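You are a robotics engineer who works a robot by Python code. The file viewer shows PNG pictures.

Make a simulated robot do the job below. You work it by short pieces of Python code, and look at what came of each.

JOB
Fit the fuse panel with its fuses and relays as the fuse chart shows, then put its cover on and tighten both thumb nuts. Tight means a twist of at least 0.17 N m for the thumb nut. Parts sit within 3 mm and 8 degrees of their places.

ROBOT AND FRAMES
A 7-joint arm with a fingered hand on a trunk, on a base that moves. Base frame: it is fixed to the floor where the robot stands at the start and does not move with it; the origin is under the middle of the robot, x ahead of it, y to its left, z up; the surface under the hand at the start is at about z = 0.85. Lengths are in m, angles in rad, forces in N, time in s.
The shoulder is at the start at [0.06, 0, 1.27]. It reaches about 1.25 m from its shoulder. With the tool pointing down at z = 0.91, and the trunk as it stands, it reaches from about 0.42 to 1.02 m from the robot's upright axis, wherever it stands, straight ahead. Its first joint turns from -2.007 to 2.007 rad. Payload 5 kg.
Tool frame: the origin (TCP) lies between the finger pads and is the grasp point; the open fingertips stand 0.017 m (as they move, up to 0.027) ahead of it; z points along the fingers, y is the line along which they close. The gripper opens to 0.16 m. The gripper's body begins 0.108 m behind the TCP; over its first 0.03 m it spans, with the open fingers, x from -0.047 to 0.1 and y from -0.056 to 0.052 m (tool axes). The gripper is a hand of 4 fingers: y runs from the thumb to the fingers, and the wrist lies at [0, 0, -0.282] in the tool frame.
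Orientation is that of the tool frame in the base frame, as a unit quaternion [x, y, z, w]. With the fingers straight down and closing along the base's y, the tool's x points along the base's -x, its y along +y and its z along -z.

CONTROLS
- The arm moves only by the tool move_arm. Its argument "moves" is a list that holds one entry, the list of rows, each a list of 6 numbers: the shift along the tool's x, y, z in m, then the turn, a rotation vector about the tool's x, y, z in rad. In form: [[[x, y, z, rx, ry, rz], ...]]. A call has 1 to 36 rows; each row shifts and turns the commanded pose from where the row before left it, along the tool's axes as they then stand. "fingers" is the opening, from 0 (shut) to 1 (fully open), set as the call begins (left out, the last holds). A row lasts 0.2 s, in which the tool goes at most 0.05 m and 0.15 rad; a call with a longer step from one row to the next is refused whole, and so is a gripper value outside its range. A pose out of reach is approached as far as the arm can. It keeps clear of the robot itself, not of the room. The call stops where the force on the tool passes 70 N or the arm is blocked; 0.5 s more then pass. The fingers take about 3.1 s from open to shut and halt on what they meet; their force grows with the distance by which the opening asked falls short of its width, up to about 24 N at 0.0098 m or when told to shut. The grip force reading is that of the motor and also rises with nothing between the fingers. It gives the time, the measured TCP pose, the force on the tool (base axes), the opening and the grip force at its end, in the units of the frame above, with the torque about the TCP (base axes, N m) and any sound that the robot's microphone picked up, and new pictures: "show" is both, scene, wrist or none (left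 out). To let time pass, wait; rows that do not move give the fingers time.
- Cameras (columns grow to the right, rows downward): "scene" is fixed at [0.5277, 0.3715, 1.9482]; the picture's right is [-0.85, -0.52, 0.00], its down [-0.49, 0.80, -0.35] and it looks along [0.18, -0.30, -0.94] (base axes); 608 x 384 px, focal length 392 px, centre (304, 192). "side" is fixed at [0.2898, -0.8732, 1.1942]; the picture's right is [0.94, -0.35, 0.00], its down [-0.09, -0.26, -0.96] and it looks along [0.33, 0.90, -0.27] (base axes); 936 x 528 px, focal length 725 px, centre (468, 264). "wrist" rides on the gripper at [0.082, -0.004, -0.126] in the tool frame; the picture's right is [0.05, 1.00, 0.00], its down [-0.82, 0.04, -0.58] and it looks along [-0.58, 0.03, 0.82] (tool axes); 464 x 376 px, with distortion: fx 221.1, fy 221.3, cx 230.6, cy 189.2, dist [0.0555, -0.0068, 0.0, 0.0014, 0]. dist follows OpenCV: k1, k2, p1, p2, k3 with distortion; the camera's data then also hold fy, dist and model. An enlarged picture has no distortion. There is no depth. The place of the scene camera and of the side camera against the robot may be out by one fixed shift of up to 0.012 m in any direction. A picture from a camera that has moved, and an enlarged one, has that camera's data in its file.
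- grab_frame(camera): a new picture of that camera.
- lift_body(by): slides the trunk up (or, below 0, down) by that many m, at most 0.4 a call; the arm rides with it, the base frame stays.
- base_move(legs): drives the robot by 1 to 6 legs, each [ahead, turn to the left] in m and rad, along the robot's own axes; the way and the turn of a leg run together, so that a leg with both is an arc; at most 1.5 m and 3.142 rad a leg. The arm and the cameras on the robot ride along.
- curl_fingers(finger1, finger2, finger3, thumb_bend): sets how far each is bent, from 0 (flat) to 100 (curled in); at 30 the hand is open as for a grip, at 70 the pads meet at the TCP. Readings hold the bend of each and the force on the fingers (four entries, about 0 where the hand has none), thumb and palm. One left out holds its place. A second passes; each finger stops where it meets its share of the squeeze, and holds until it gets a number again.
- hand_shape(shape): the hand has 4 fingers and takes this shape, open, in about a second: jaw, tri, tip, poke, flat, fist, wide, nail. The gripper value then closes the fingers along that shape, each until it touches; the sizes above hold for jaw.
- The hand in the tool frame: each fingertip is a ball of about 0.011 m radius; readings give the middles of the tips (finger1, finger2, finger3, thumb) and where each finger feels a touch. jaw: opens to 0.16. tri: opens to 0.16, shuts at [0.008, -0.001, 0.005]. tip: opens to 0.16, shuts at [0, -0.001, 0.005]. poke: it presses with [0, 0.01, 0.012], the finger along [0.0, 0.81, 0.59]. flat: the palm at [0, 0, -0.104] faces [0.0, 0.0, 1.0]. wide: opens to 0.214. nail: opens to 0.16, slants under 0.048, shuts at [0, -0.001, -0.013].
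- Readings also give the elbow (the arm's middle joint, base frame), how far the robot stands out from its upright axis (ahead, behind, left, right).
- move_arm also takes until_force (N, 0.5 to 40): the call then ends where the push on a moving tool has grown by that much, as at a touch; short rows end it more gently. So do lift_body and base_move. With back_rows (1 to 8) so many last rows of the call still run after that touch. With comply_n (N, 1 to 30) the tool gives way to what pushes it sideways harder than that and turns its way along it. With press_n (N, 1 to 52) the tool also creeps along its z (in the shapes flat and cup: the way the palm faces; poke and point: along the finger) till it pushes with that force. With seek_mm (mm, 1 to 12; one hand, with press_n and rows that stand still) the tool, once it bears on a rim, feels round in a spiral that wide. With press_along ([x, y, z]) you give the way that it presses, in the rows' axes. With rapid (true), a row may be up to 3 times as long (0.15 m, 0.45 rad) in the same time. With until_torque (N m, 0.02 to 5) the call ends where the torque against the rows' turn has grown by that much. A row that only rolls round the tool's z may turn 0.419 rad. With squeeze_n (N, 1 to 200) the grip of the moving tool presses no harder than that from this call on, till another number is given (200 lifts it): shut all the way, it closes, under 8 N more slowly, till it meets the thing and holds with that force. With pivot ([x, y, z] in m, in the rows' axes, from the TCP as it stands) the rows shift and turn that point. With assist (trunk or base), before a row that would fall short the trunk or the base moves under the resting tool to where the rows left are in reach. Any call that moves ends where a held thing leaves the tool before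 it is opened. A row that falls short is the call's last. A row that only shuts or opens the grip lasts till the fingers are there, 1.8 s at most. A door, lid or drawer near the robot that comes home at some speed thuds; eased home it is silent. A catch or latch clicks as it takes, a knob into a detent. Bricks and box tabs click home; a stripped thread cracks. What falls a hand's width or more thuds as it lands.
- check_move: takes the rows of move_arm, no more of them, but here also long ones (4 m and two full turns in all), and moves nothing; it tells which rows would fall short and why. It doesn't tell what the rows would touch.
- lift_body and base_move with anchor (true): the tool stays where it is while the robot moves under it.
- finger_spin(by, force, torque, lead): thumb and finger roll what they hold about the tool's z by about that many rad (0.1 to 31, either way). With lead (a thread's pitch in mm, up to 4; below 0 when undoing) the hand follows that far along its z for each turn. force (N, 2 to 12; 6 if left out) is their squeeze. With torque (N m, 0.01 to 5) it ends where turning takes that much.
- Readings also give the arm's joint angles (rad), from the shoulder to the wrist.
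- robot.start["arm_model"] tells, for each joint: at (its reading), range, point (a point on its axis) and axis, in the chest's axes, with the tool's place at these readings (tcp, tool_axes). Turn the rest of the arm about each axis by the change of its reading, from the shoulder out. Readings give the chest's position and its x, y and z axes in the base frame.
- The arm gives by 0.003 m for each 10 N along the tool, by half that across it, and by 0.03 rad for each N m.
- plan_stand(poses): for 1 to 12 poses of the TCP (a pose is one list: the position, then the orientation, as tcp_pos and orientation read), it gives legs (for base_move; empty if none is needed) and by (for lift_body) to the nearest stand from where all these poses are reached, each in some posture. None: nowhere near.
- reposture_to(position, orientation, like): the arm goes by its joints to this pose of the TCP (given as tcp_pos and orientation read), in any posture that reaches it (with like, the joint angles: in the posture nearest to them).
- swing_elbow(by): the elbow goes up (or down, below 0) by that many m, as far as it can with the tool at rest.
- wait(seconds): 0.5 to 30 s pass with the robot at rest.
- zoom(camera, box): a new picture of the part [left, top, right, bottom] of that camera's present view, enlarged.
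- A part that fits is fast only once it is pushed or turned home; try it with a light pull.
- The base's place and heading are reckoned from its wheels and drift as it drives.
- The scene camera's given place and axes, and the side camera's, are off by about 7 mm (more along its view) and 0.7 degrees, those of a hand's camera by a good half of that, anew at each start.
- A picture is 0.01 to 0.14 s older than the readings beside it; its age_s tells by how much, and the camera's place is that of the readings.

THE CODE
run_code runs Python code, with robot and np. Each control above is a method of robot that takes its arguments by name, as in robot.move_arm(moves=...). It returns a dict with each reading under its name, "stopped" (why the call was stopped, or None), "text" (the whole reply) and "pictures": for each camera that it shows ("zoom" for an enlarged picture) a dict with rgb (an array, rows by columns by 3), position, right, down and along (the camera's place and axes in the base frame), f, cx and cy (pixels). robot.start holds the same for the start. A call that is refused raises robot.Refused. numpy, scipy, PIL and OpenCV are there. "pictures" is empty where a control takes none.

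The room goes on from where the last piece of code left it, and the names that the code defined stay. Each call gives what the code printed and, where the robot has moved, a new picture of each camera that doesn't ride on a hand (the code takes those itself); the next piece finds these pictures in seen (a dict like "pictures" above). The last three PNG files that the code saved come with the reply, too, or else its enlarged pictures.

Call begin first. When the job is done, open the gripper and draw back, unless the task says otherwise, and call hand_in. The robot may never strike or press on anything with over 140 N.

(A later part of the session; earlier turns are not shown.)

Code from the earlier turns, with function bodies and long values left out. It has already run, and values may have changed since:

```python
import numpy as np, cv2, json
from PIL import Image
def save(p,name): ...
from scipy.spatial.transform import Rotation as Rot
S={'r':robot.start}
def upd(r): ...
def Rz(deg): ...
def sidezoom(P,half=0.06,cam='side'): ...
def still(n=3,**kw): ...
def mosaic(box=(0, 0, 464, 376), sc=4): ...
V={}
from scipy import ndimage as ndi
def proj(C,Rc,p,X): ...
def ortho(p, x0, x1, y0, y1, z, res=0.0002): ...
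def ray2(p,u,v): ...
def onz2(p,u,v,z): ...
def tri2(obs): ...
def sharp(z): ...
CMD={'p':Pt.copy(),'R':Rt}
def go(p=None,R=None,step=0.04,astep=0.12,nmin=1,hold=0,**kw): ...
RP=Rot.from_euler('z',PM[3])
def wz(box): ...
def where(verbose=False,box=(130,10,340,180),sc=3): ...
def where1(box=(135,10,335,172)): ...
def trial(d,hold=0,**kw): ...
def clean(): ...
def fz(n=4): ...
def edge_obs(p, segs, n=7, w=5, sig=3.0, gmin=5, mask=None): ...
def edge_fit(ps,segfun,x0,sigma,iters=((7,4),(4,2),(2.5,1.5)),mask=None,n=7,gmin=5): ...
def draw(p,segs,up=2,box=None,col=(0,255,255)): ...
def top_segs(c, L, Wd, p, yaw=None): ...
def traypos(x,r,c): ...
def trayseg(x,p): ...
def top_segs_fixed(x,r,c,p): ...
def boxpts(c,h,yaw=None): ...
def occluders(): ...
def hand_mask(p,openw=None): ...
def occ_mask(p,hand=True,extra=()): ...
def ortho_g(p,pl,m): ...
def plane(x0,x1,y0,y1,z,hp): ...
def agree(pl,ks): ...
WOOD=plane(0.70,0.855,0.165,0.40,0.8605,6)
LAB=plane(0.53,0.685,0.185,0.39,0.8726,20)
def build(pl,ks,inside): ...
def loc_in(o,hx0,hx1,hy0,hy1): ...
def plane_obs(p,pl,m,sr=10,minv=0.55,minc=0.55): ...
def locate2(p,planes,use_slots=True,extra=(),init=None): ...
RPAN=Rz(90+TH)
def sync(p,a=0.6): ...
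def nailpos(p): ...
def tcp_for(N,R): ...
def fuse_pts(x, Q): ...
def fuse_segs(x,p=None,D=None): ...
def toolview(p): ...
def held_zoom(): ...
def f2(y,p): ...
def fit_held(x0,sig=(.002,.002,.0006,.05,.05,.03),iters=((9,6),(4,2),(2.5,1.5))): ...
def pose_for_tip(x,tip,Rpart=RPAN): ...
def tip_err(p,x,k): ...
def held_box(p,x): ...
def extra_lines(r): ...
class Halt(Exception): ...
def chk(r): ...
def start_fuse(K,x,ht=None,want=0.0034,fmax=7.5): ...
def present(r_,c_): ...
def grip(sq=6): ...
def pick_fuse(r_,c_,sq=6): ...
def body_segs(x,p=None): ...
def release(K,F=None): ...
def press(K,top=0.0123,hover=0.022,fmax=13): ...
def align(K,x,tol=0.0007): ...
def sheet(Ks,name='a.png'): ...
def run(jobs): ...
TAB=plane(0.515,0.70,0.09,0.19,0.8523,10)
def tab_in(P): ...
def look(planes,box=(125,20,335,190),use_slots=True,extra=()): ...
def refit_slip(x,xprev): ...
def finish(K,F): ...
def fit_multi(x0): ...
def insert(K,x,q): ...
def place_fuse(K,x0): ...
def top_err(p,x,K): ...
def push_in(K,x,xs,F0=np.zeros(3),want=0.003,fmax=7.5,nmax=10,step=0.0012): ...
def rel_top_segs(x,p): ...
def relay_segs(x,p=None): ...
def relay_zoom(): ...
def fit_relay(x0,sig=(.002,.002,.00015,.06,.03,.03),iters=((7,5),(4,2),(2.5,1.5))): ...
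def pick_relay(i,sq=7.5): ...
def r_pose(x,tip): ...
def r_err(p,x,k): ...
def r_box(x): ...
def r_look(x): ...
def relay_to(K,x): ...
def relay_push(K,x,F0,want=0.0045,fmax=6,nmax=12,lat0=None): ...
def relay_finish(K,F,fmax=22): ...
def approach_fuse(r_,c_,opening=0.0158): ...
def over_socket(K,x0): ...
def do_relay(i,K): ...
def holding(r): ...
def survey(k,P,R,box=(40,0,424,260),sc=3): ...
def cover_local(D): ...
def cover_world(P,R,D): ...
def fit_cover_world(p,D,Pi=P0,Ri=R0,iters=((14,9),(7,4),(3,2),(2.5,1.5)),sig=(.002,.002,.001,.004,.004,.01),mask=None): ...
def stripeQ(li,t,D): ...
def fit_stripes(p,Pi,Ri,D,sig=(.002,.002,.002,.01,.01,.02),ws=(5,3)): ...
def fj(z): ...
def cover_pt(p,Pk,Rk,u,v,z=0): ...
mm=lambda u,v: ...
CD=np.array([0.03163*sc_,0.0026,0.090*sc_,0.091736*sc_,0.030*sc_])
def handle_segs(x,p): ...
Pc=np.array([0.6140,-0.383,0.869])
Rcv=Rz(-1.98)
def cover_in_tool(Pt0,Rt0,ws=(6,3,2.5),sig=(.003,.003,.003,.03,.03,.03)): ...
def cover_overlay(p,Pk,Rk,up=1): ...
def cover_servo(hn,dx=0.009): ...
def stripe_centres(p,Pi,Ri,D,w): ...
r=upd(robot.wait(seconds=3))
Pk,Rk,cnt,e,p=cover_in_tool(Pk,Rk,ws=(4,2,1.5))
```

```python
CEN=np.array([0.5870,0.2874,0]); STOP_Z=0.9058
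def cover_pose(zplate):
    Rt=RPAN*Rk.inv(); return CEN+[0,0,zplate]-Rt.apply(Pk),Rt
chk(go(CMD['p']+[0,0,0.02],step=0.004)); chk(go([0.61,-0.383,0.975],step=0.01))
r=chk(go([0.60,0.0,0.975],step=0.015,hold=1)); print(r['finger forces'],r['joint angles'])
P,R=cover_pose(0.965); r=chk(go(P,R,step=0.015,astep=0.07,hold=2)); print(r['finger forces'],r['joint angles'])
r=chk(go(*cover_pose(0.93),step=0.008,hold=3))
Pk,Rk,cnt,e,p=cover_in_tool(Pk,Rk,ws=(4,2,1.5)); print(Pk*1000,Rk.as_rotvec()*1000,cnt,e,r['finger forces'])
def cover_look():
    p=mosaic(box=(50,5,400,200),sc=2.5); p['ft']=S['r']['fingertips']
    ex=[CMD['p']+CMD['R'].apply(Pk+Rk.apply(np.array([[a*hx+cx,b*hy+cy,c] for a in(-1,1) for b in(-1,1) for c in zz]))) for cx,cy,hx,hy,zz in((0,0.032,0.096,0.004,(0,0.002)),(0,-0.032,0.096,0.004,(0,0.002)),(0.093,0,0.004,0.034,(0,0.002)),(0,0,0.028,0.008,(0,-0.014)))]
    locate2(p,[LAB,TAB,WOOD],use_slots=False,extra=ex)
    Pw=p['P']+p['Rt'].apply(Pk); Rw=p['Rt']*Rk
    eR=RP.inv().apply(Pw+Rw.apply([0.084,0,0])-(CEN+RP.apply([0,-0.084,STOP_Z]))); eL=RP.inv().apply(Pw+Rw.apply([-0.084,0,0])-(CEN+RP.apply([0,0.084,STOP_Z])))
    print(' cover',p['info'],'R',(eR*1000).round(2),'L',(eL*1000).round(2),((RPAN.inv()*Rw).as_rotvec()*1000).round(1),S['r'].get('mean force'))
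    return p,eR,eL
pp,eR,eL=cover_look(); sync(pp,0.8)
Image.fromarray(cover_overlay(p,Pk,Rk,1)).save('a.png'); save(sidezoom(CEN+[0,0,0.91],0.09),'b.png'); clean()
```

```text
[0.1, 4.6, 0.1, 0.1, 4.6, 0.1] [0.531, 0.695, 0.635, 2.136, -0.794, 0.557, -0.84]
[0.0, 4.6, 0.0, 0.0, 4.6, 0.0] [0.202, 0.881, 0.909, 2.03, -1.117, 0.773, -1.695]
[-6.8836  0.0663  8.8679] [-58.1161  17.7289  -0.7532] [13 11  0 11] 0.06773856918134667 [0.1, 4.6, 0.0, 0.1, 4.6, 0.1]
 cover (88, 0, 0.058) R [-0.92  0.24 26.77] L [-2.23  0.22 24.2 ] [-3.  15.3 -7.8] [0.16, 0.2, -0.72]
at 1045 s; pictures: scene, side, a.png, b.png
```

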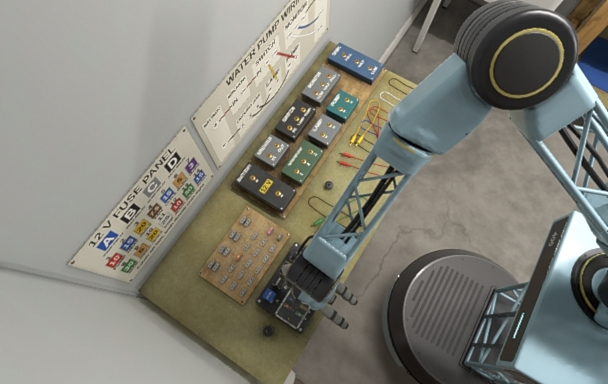

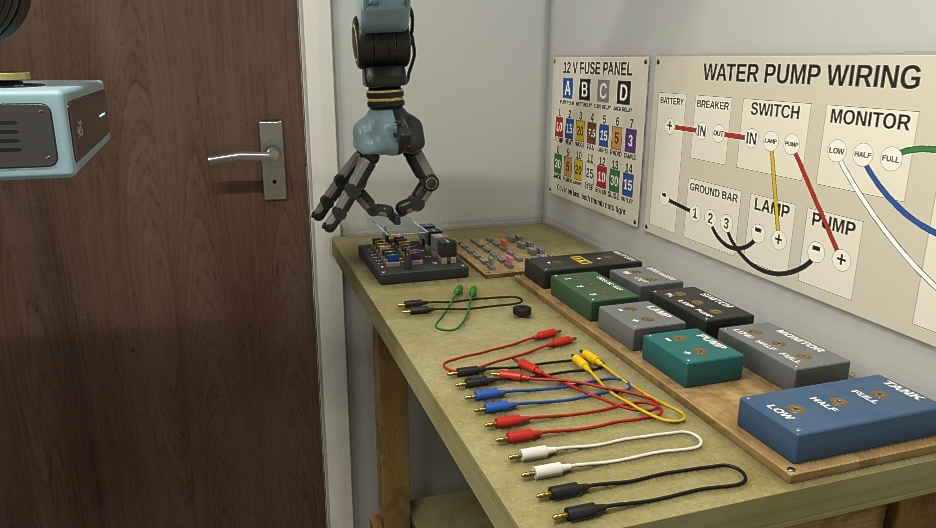

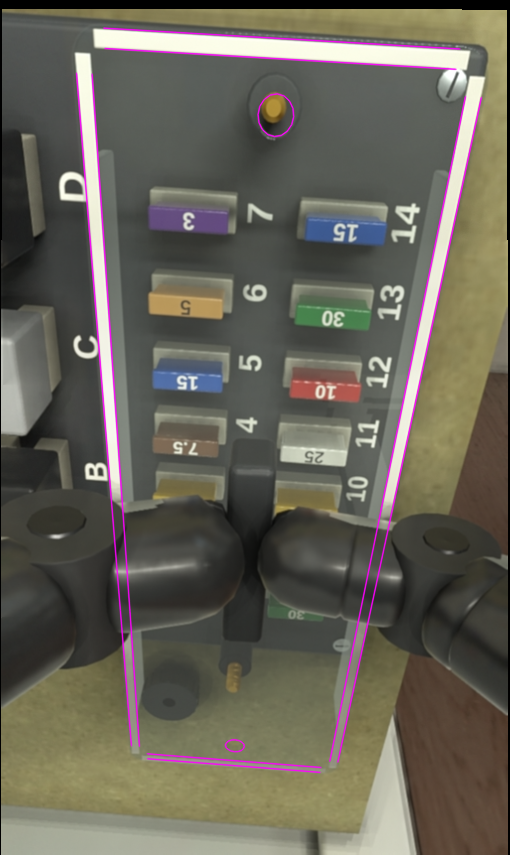

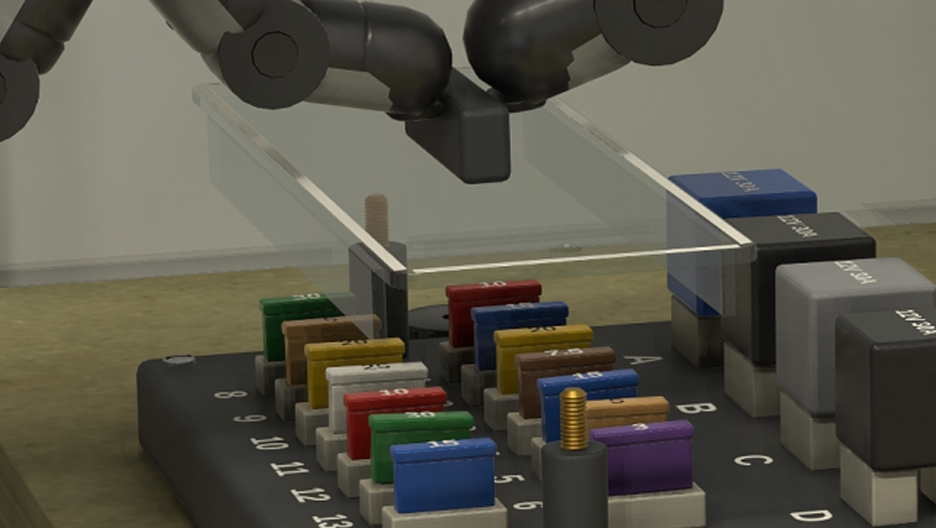

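```python
def stripe_centres(p,Pi,Ri,D,w):
    g=cv2.GaussianBlur(p['rgb'].astype(np.float32).min(2),(0,0),0.7); out=[]; ys,ws,xl,xs,yl=D
    L=[((-xl+0.004,s*ys,0),(xl-0.004,s*ys,0),24) for s in(-1,1)]+[((s*xs,-yl+0.003,0),(s*xs,yl-0.003,0),12) for s in(-1,1)]
    for li,(A,B,n) in enumerate(L):
        A,B=np.array(A),np.array(B); ab=proj(p['C'],p['R'],p,Pi+Ri.apply(np.array([A,B]))); T=ab[1]-ab[0]; T/=np.linalg.norm(T); N=np.array([-T[1],T[0]])
        for t in np.linspace(0,1,n):
            Q=A*(1-t)+B*t; Xw=Pi+Ri.apply(Q); c=proj(p['C'],p['R'],p,Xw)[0]; H,W=g.shape
            wd=np.linalg.norm(proj(p['C'],p['R'],p,Pi+Ri.apply(Q+(np.array([0,ws,0]) if li<2 else np.array([ws,0,0]))))[0]-c)
            ww=w+wd/2
            if not(ww<c[0]<W-ww and ww<c[1]<H-ww): continue
            s=np.arange(-ww,ww,0.25); G=c[None]+s[:,None]*N; pr=cv2.remap(g,G[:,0:1].astype(np.float32),G[:,1:2].astype(np.float32),cv2.INTER_LINEAR)[:,0]
            hi=pr.max(); lo=max(pr[0],pr[-1])
            if hi<90 or hi-lo<18: continue
            lab,nn=ndi.label(pr>hi-min(40,0.45*(hi-lo))); cs=[(abs(s[lab==j+1].mean()),j+1) for j in range(nn)]; j=min(cs)[1]; idx=np.where(lab==j)[0]
            if idx[0]==0 or idx[-1]==len(s)-1 or not(0.55*wd<len(idx)*0.25<1.3*wd): continue
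            out.append((li,t,c+N*s[idx].mean(),N,len(idx)*0.25))
    return out,L
def recover():
    global Pk,Rk
    Pk,Rk,cnt,e,p=cover_in_tool(Pk,Rk,ws=(2.5,1.5)); print(' inhand',(Pk*1000).round(2),(Rk.as_rotvec()*1000).round(1),cnt,round(e,3),S['r']['finger forces']); return p
p=recover()
for z in (0.916,0.9115):
    chk(go(*cover_pose(z),step=0.005,hold=3)); p=recover(); pp,eR,eL=cover_look(); sync(pp,0.6)
def hole_views(name):
    a=toolview(wz((215,18,292,80))); b=toolview(wz((190,212,267,274)))
    Image.fromarray(np.hstack([a['rgb'],cover_overlay(a,Pk,Rk),b['rgb'],cover_overlay(b,Pk,Rk)])).save(name)
hole_views('a.png'); save(sidezoom(CEN+[0,0,0.90],0.07),'b.png'); clean()
```

```text
inhand [-6.9   0.11  8.73] [-49.7  14.4  -0.6] [18 17 12 11] 0.099 [0.1, 4.6, 0.0, 0.1, 4.6, 0.1]
 inhand [-6.91  0.11  8.74] [-48.8  14.9  -0.5] [16 16 12 12] 0.085 [0.0, 4.6, 0.0, 0.0, 4.6, 0.0]
 cover (63, 0, 0.058) R [ 0.15 -0.71  9.8 ] L [-0.13 -0.71  8.87] [ 0.9  5.5 -1.7] [-0.19, 0.14, -0.45]
 inhand [-6.91  0.11  8.74] [-49.3  15.1  -0.5] [17 16 12 12] 0.091 [0.0, 4.5, 0.0, 0.0, 4.6, 0.1]
 cover (56, 0, 0.052) R [-0.8  -0.9   5.11] L [ 0.41 -0.9   5.29] [-4.6 -1.1  7.2] [0.18, -0.09, -0.85]
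at 1047 s; pictures: scene, side, a.png, b.png
```

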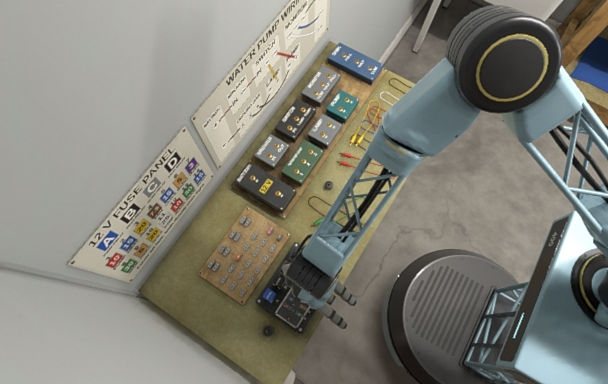

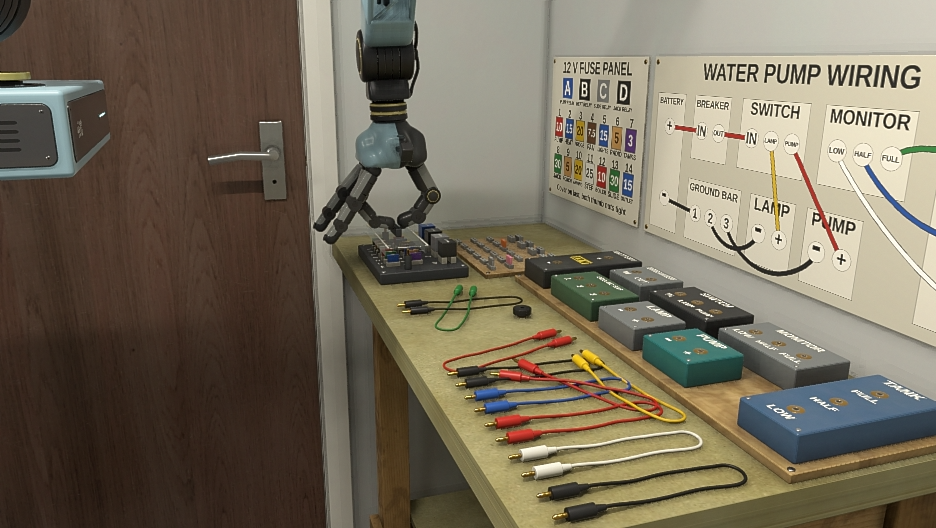

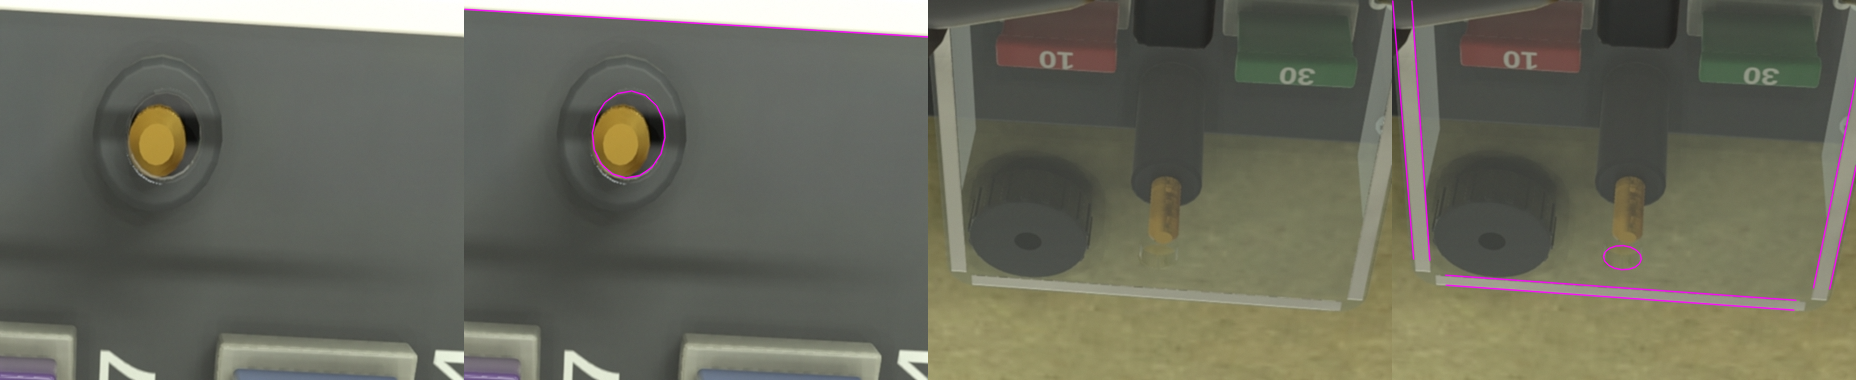

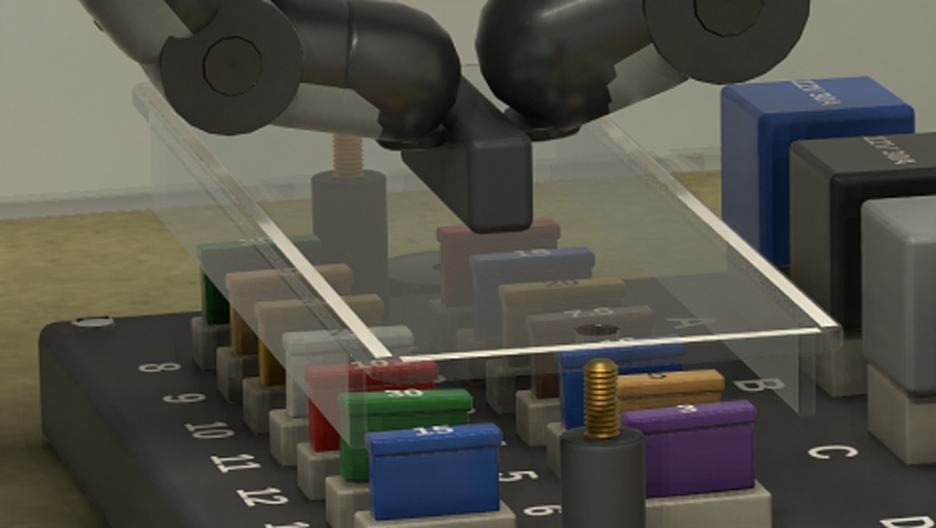

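```python
def sync2(p,a,ar):
    CMD['p']=CMD['p']+a*(p['P']-CMD['p']); CMD['R']=CMD['R']*Rot.from_rotvec(ar*(CMD['R'].inv()*p['Rt']).as_rotvec())
CMD['R']=CMD['R']*Rot.from_rotvec([0.002,0,-0.003])
for i in range(8):
    if i: go(*cover_pose(STOP_Z+0.0065))
    chk(go(*cover_pose(STOP_Z+0.0045),step=0.005,hold=3)); pp,eR,eL=cover_look()
    ok=max(np.abs(eR[:2]).max(),np.abs(eL[:2]).max())<0.0007
    sync2(pp,0.45,0.4)
    if ok: break
else: raise Halt('align')
F0=np.array(S['r']['mean force']); Rk0=Rk
z=STOP_Z+0.003
for i in range(12):
    r=chk(go(*cover_pose(z),step=0.003,hold=3)); F=np.array(r['mean force'])-F0
    Pk_,Rk_=Pk,Rk; p=recover(); pp,eR,eL=cover_look(); Pn,Rn_=Pk,Rk; Pk,Rk=Pk_,Rk_
    tilt=(Rk.inv()*Rn_).as_rotvec()
    if F[2]>1.5 or np.abs(tilt).max()>0.015 or max(eR[2],eL[2])<-0.005: break
    z-=0.0015
hole_views('a.png'); save(sidezoom(CEN+[0,0,0.90],0.07),'b.png'); clean()
```

```text
cover (57, 0, 0.058) R [-0.37  0.17  4.57] L [-0.67  0.17  5.5 ] [ 2.4 -5.5 -1.8] [0.01, 0.1, -0.65]
 inhand [-6.91  0.09  8.76] [-49.8  15.1  -0.4] [16 16 12 12] 0.111 [0.0, 4.6, 0.0, 0.1, 4.6, 0.0]
 cover (52, 0, 0.066) R [-0.15  0.31  3.05] L [-0.39  0.31  3.99] [ 2.1 -5.6 -1.5] [-0.25, 0.13, -1.09]
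 inhand [-6.92  0.08  8.76] [-49.4  15.2  -0.3] [16 17 12 12] 0.087 [0.0, 4.5, 0.0, 0.0, 4.6, 0.0]
 cover (51, 0, 0.052) R [-0.01  0.44  1.67] L [-0.26  0.44  2.63] [ 2.2 -5.7 -1.5] [-0.05, 0.09, -0.84]
 inhand [-6.91  0.1   8.74] [-48.6  15.5  -0.6] [17 17 12 12] 0.088 [0.1, 4.5, 0.0, 0.0, 4.6, 0.0]
 cover (49, 0, 0.058) R [0.1  0.58 0.3 ] L [-0.18  0.58  1.19] [ 3.2 -5.3 -1.7] [-0.05, -0.15, -1.11]
 inhand [-6.89  0.11  8.76] [-49.8  17.2  -0.5] [16 17 12 12] 0.096 [0.0, 4.6, 0.1, 0.0, 4.6, 0.0]
 cover (49, 0, 0.055) R [ 0.17  0.58 -0.94] L [-0.09  0.58 -0.34] [ 1.7 -3.6 -1.5] [0.46, -0.47, -1.06]
 inhand [-6.86  0.11  8.78] [-49.9  18.1  -0.7] [17 16 12 12] 0.073 [0.0, 4.7, 0.0, 0.0, 4.6, 0.0]
 cover (46, 0, 0.05) R [ 0.32  0.56 -2.39] L [ 0.03  0.56 -1.9 ] [ 1.3 -2.9 -1.7] [-0.31, -0.71, -0.79]
 inhand [-6.37 -0.04  9.08] [-35.8  38.5  -2. ] [16 17 12 12] 0.094 [0.0, 4.6, 0.1, 0.0, 4.6, 0.0]
 cover (42, 0, 0.063) R [ 0.15  0.61 -2.49] L [-0.23  0.59 -5.44] [15.7 17.5 -2.4] [0.05, -1.92, -1.02]
at 1054 s; pictures: scene, side, a.png, b.png
```

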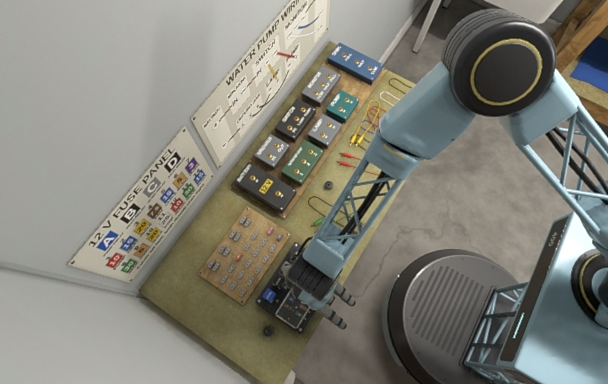

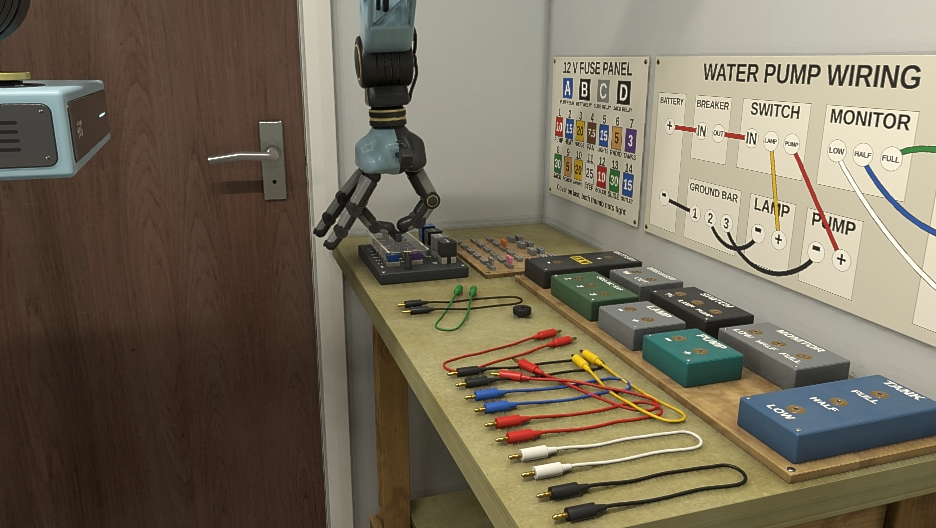

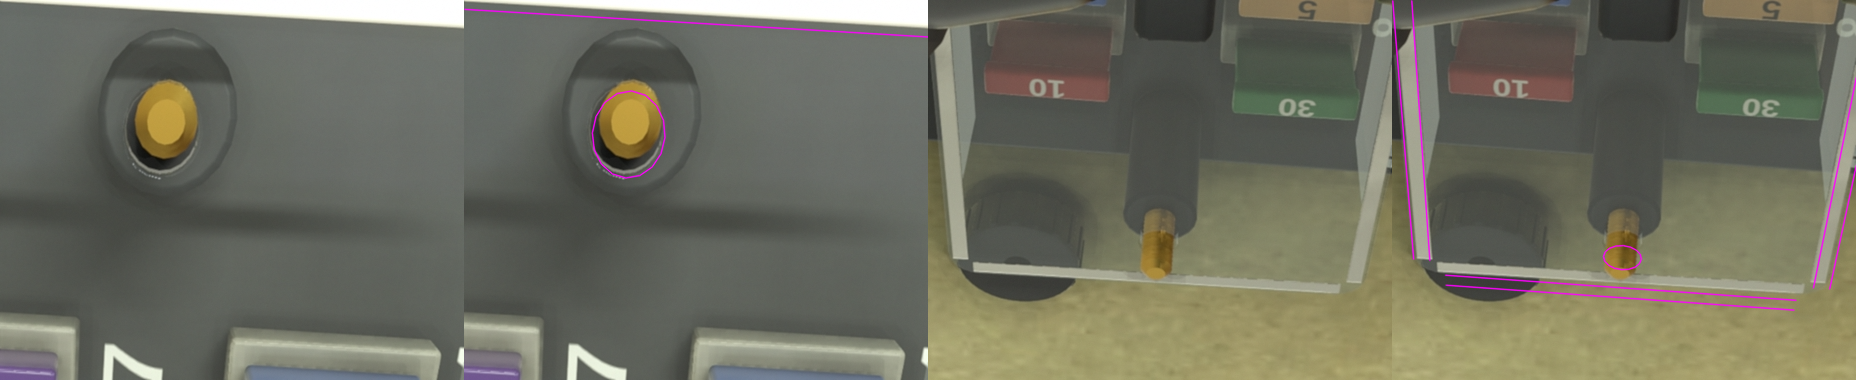

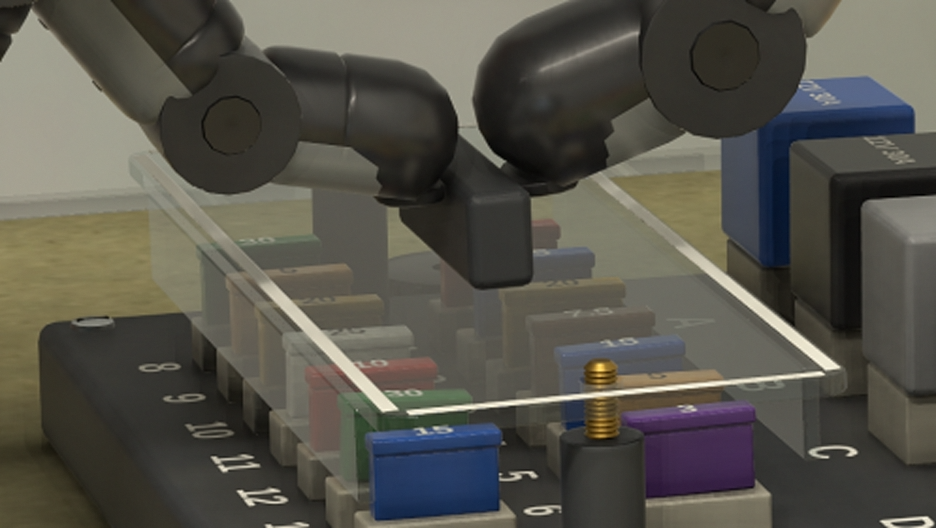

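```python
lat=np.array([0,-0.001,0])
for i in range(12):
    r=chk(go(CMD['p']+lat+[0,0,-0.0012 if i else 0],step=0.003,hold=3)); F=np.array(r['mean force'])-F0
    p=recover(); pp,eR,eL=cover_look(); e=(eR+eL)/2
    lat=-0.4*RP.apply([e[0],e[1],0])+0.0001*np.array([F[0],F[1],0])
    if F[2]>2.5: break
hole_views('a.png'); save(sidezoom(CEN+[0,0,0.90],0.07),'b.png'); clean()
```

```text
inhand [-6.44 -0.05  9.05] [-36.3  35.6  -1. ] [15 17 12 12] 0.089 [0.0, 4.7, 0.0, 0.0, 4.6, 0.1]
 cover (44, 0, 0.074) R [ 0.12 -0.57 -3.16] L [-0.11 -0.59 -5.63] [15.5 14.7 -1.4] [0.04, -0.17, -0.46]
 inhand [-6.45 -0.05  9.06] [-36.1  34.8  -1.1] [15 16 10 12] 0.091 [0.1, 4.7, 0.1, 0.0, 4.7, 0.0]
 cover (41, 0, 0.059) R [ 0.36 -0.45 -4.68] L [ 0.12 -0.47 -6.96] [15.2 13.6 -1.5] [-0.31, 0.3, -0.59]
 inhand [-6.63 -0.01  8.99] [-41.6  21.6  -0.6] [15 17 11 12] 0.11 [0.1, 4.7, 0.0, 0.1, 4.7, 0.0]
 cover (40, 0, 0.057) R [ 0.41 -0.09 -7.07] L [ 0.15 -0.09 -7.09] [10.   0.1 -1.5] [0.19, 0.3, -0.43]
 inhand [-6.65 -0.    8.96] [-44.2  19.4  -0.3] [15 17 11 12] 0.108 [0.1, 4.8, 0.1, 0.0, 4.7, 0.0]
 cover (39, 0, 0.062) R [ 0.45  0.04 -7.48] L [ 0.23  0.04 -7.09] [ 7.4 -2.3 -1.3] [-0.06, -0.12, -0.15]
 inhand [-6.65  0.08  8.66] [-52.3  19.   -0.3] [15 17 11 12] 0.089 [0.1, 6.3, 0.1, 0.1, 6.2, 0.0]
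 cover (38, 0, 0.058) R [-0.18 -0.16 -7.6 ] L [-0.4  -0.16 -7.18] [ 0.2 -2.4 -1.3] [0.03, -0.19, 2.69]
at 1058 s; pictures: scene, side, a.png, b.png
```

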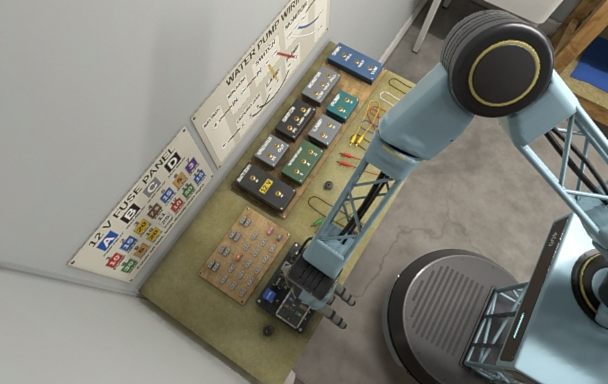

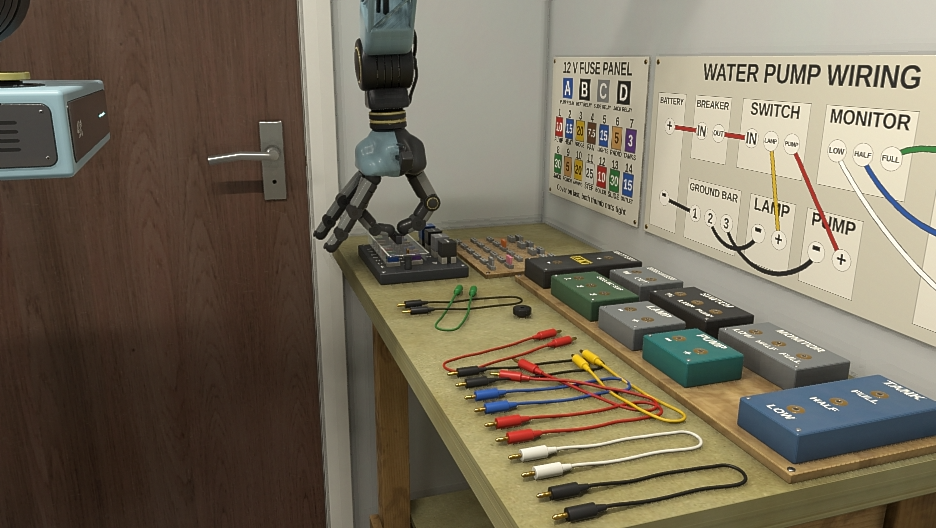

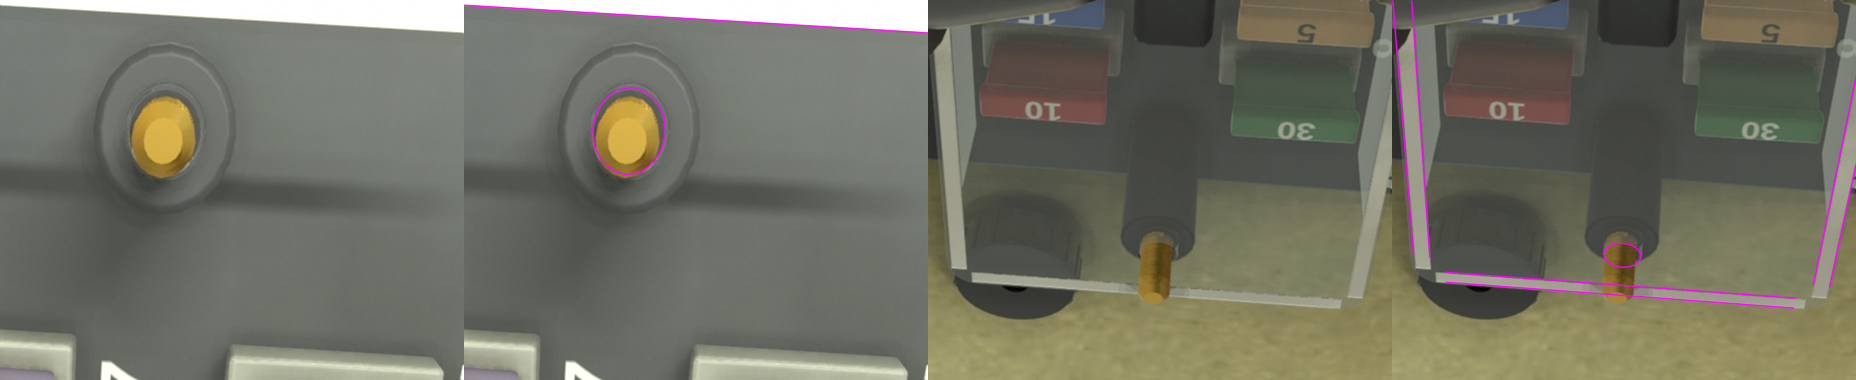

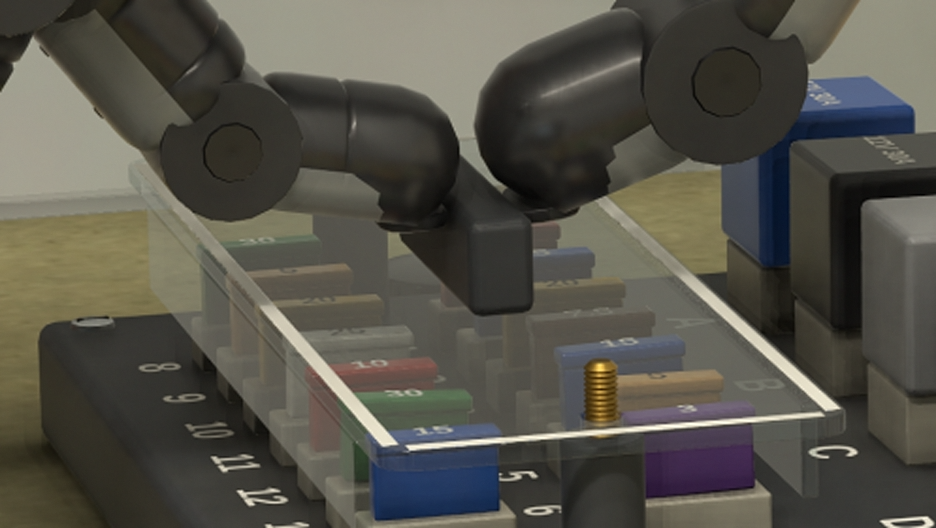

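```python
chk(go(CMD['p']+[0,0,0.0007])); chk(still(2,fingers=0.011/0.16,squeeze_n=200)); chk(go(CMD['p']+[0,0,0.012],step=0.004)); chk(go(CMD['p']+[0,0,0.04],step=0.02))
save(sidezoom(CEN+[0,0,0.90],0.07),'c.png')
still(4,fingers=0.045/0.16)
NV={}
def nsurvey(k,P,R,planes):
    chk(go(P,R,hold=3)); p=mosaic(box=(70,10,400,230),sc=4); p['ft']=S['r']['fingertips']; print(k,locate2(p,planes,use_slots=False,extra=[boxpts(CEN+[0,0,0.895],[0.036,0.097,0.018])])); NV[k]=p
    return p
p=nsurvey('L1',[0.63,0.43,0.96],RPAN,[LAB,WOOD]); print((p['P']-CMD['p'])*1000)
save(p,'a.png')
p=nsurvey('L2',[0.65,0.36,0.96],Rz(20),[LAB,WOOD]); print((p['P']-CMD['p'])*1000)
save(p,'b.png'); clean()
```

```text
L1 (30, 0, 0.136)
[-0.1576  0.5724  0.1083]
L2 (66, 0, 0.092)
[-1.1711 -1.3651 -0.4393]
at 1068 s; pictures: scene, side, c.png, a.png, b.png
```

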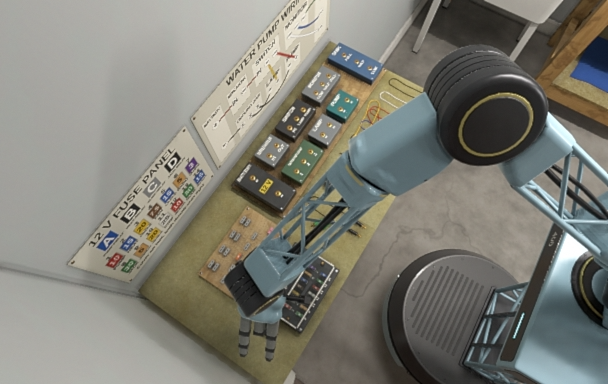

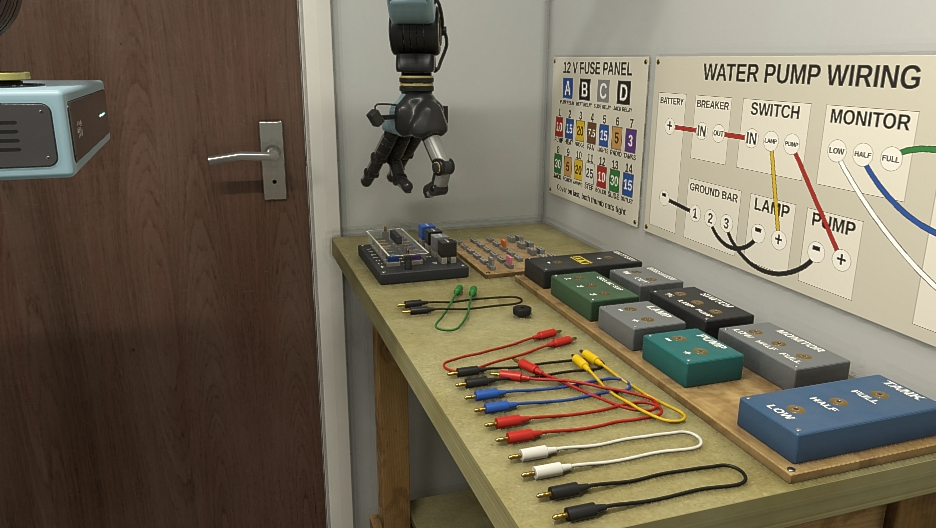

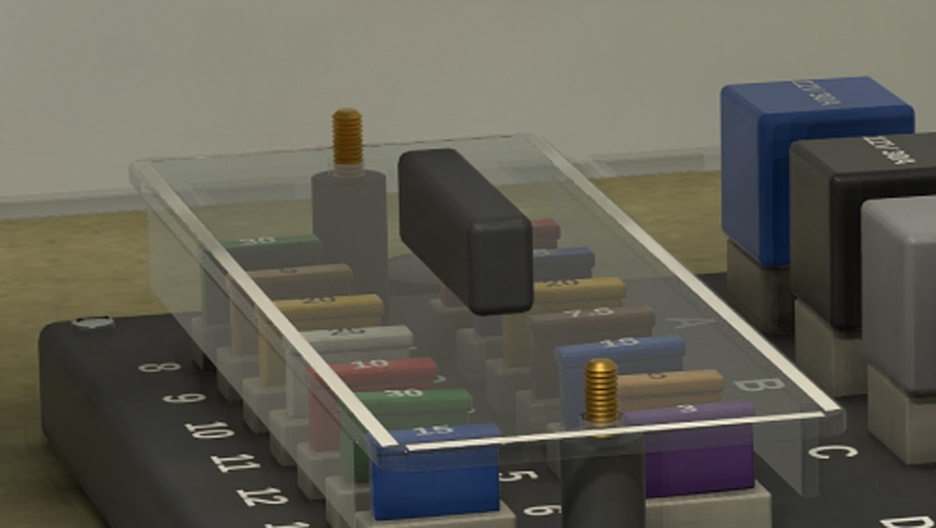

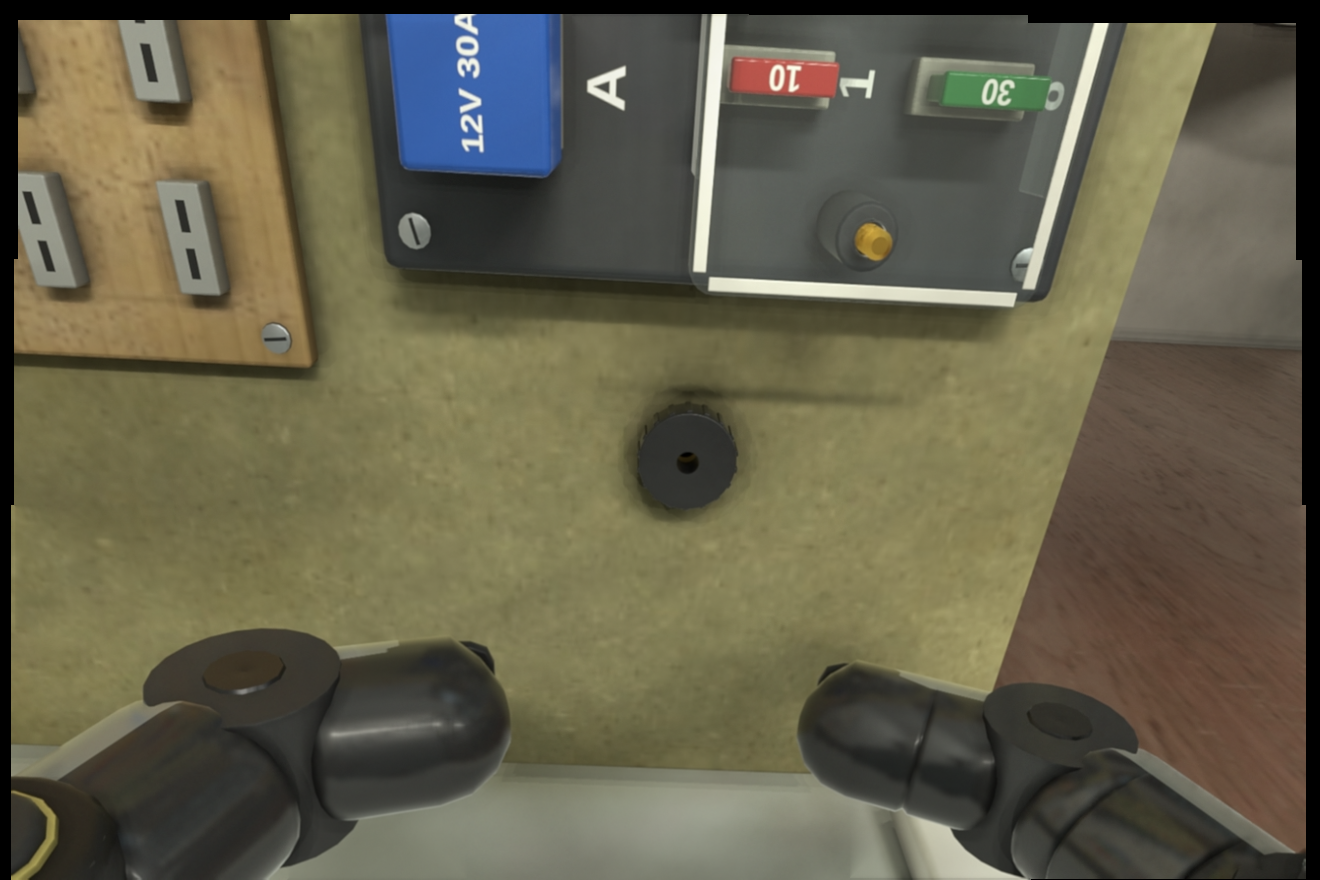

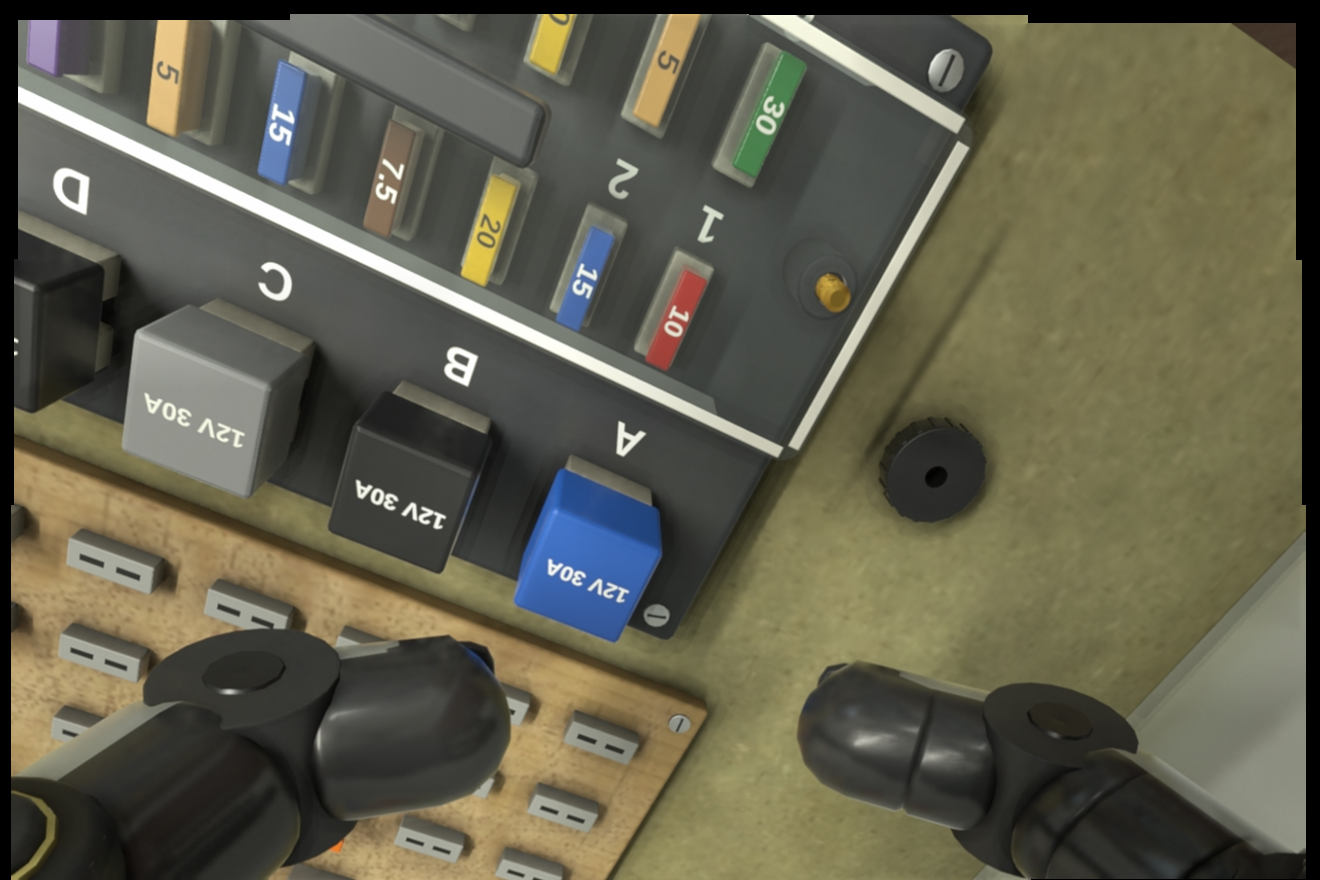

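```python
def circ(c,r,Rr=None,a0=0,a1=2*np.pi,n=16):
    a=np.linspace(a0,a1,n+1); Q=np.c_[r*np.cos(a),r*np.sin(a),0*a]*(1+ (1/np.cos((a1-a0)/n/2)-1)*0.66)
    Q=np.array(c)+(Q if Rr is None else Rr.apply(Q)); return list(zip(Q[:-1],Q[1:]))
def nut_world(x,p):
    c=np.array(x[:3]); d=p['C']-NUTL; az=np.arctan2(d[1],d[0])
    return circ(c,x[4],n=8)+circ(c,x[3],None,az+np.pi-1.3,az+np.pi+1.3,8)+circ(c-[0,0,x[5]],x[3],None,az-1.0,az+1.0,6)
NUTL=np.array([0.62,0.4265,0.865])
xn,n,e=edge_fit([NV['L1'],NV['L2'],V['a'],V['f'],V['m']],nut_world,np.r_[NUTL,0.0125,0.0027,0.0125],[.001,.001,.001,.002,.001,.002],iters=((6,4),(3,2),(2.5,1.5)),n=3,gmin=3); print(xn*1000,n,e)
Image.fromarray(np.hstack([draw(NV['L1'],nut_world(xn,NV['L1']),up=4,box=(620,390,760,530)),draw(NV['L2'],nut_world(xn,NV['L2']),up=4,box=(865,400,1005,540))])).save('a.png')
save(sidezoom([0.6865,-0.012,0.86],0.04),'b.png')
print('studL',tri2([(NV['L1'],877,246),(NV['L2'],834,297),(V['f'],688,599),(V['a'],1074,181)]),CEN+RP.apply([0,0.084,0]),CEN+RP.apply([0,-0.084,0])); clean()
```

```text
[620.0717 426.2172 865.4402  12.3308   2.7639   8.89  ] 250 0.23988900292974075
studL (array([0.5897, 0.3715, 0.9047]), [0.0002, 0.0006, 0.0002, 0.0006]) [0.5898 0.3714 0.    ] [0.5842 0.2034 0.    ]
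at 1068 s; pictures: a.png, b.png
```

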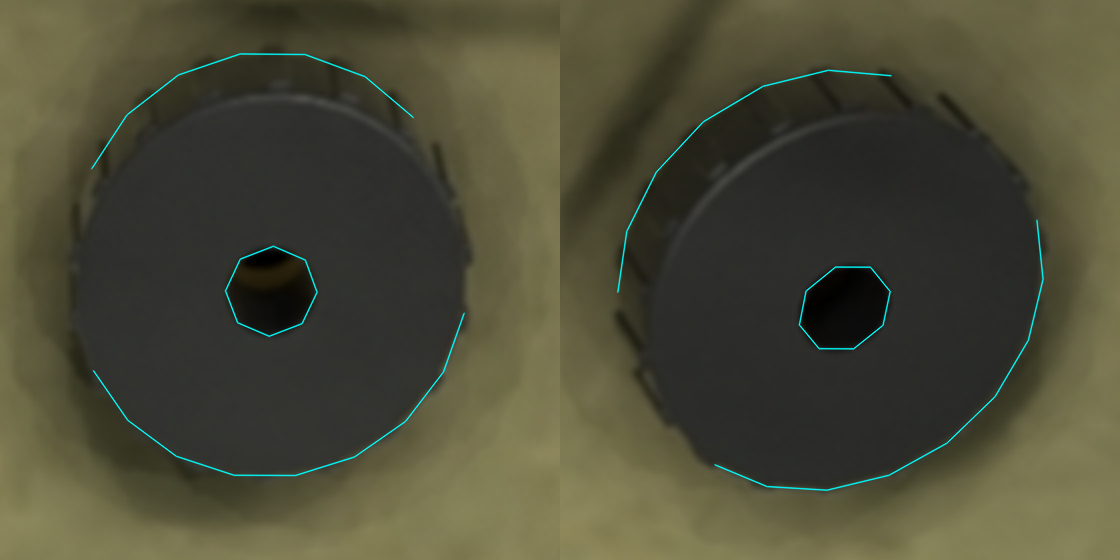

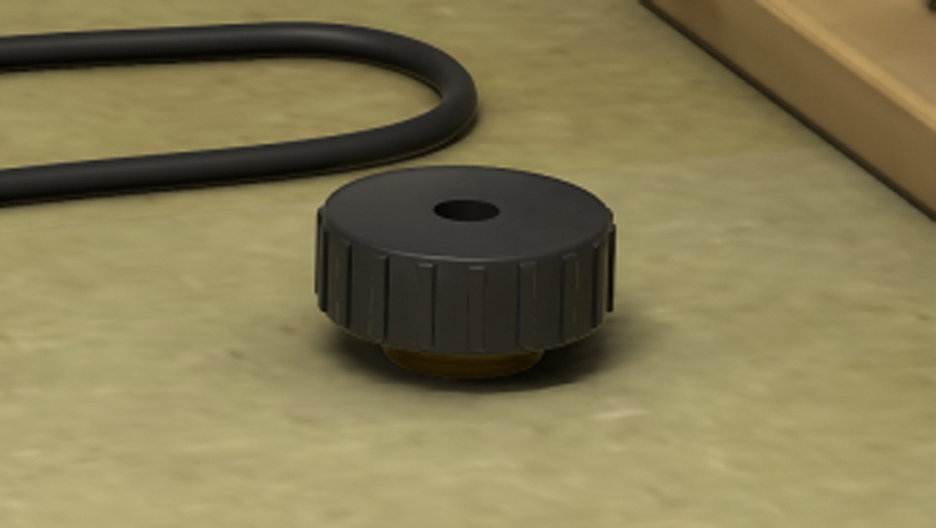

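```python
NUTL=xn[:3].copy(); NR=0.01233; NH=0.0131
def nut_segs(x,p=None):
    Rr=Rot.from_rotvec([x[3],x[4],0]); c=np.array(x[:3])
    return circ(c,0.00276,Rr,n=10)+circ(c,NR,Rr,np.pi-0.75,np.pi+0.75,6)+circ(c+Rr.apply([0,0,0.0089]),NR,Rr,-1.15,1.15,10)
def fit_nut(x0,sig=(.003,.003,.0007,.01,.01),iters=((12,8),(5,3),(2.5,1.5)),box=(185,120,281,198)):
    q=toolview(wz(box)); x,n,e=edge_fit([q],nut_segs,np.array(x0[:5],float),sig,iters=iters,n=4,gmin=3); return x,n,e,q
def nut_servo(N,h,R=RPAN):
    tgt=N+[0,0,h]; r=chk(go(tcp_for(tgt,R),R,step=0.012,hold=3))
    x0=np.r_[CMD['R'].inv().apply(N-CMD['p']),0,0]; x,n,e,q=fit_nut(x0,box=(185,100,281,178) if h>0.012 else (185,120,281,198))
    Pt=N-CMD['R'].apply(x[:3]); err=Pt-CMD['p']; print(' nut',n,round(e,2),(x*1000).round(2),'err',(err*1000).round(2),r['mean force'],r['finger forces'],r['gripper_width'])
    return x,err,q
chk(go([0.63,0.40,0.96],RPAN,fingers=0.025/0.16)); chk(go(tcp_for(NUTL+[0,0,0.05],RPAN),hold=2))
p=look([LAB,WOOD],box=(60,10,330,229),use_slots=False,extra=[boxpts(CEN+[0,0,0.895],[0.036,0.097,0.018])]); print(p['info'],(p['P']-CMD['p'])*1000); sync2(p,0.7,0.7)
x,err,q=nut_servo(NUTL,0.015); CMD['p']+=0.7*err
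x,err,q=nut_servo(NUTL,0.003); CMD['p']+=0.5*err
Image.fromarray(draw(q,nut_segs(x),up=2)).save('a.png'); clean()
```

```text
(12, 0, 0.094) [ 0.4026  1.3927 -0.3928]
 nut 50 0.28 [  2.25  -0.27  11.46   3.59 -13.86] err [-0.53  1.06 -0.54] [-0.17, -0.25, -0.02] [0.0, 0.0, 0.1, 0.0, 0.0, 0.0] 0.025
 nut 76 0.39 [ 1.29  1.9   1.44 -1.12 20.16] err [1.6  0.04 1.44] [0.23, 0.09, -0.05] [0.0, 0.0, 0.0, 0.1, 0.1, 0.0] 0.025
at 1074 s; pictures: scene, side, a.png
```

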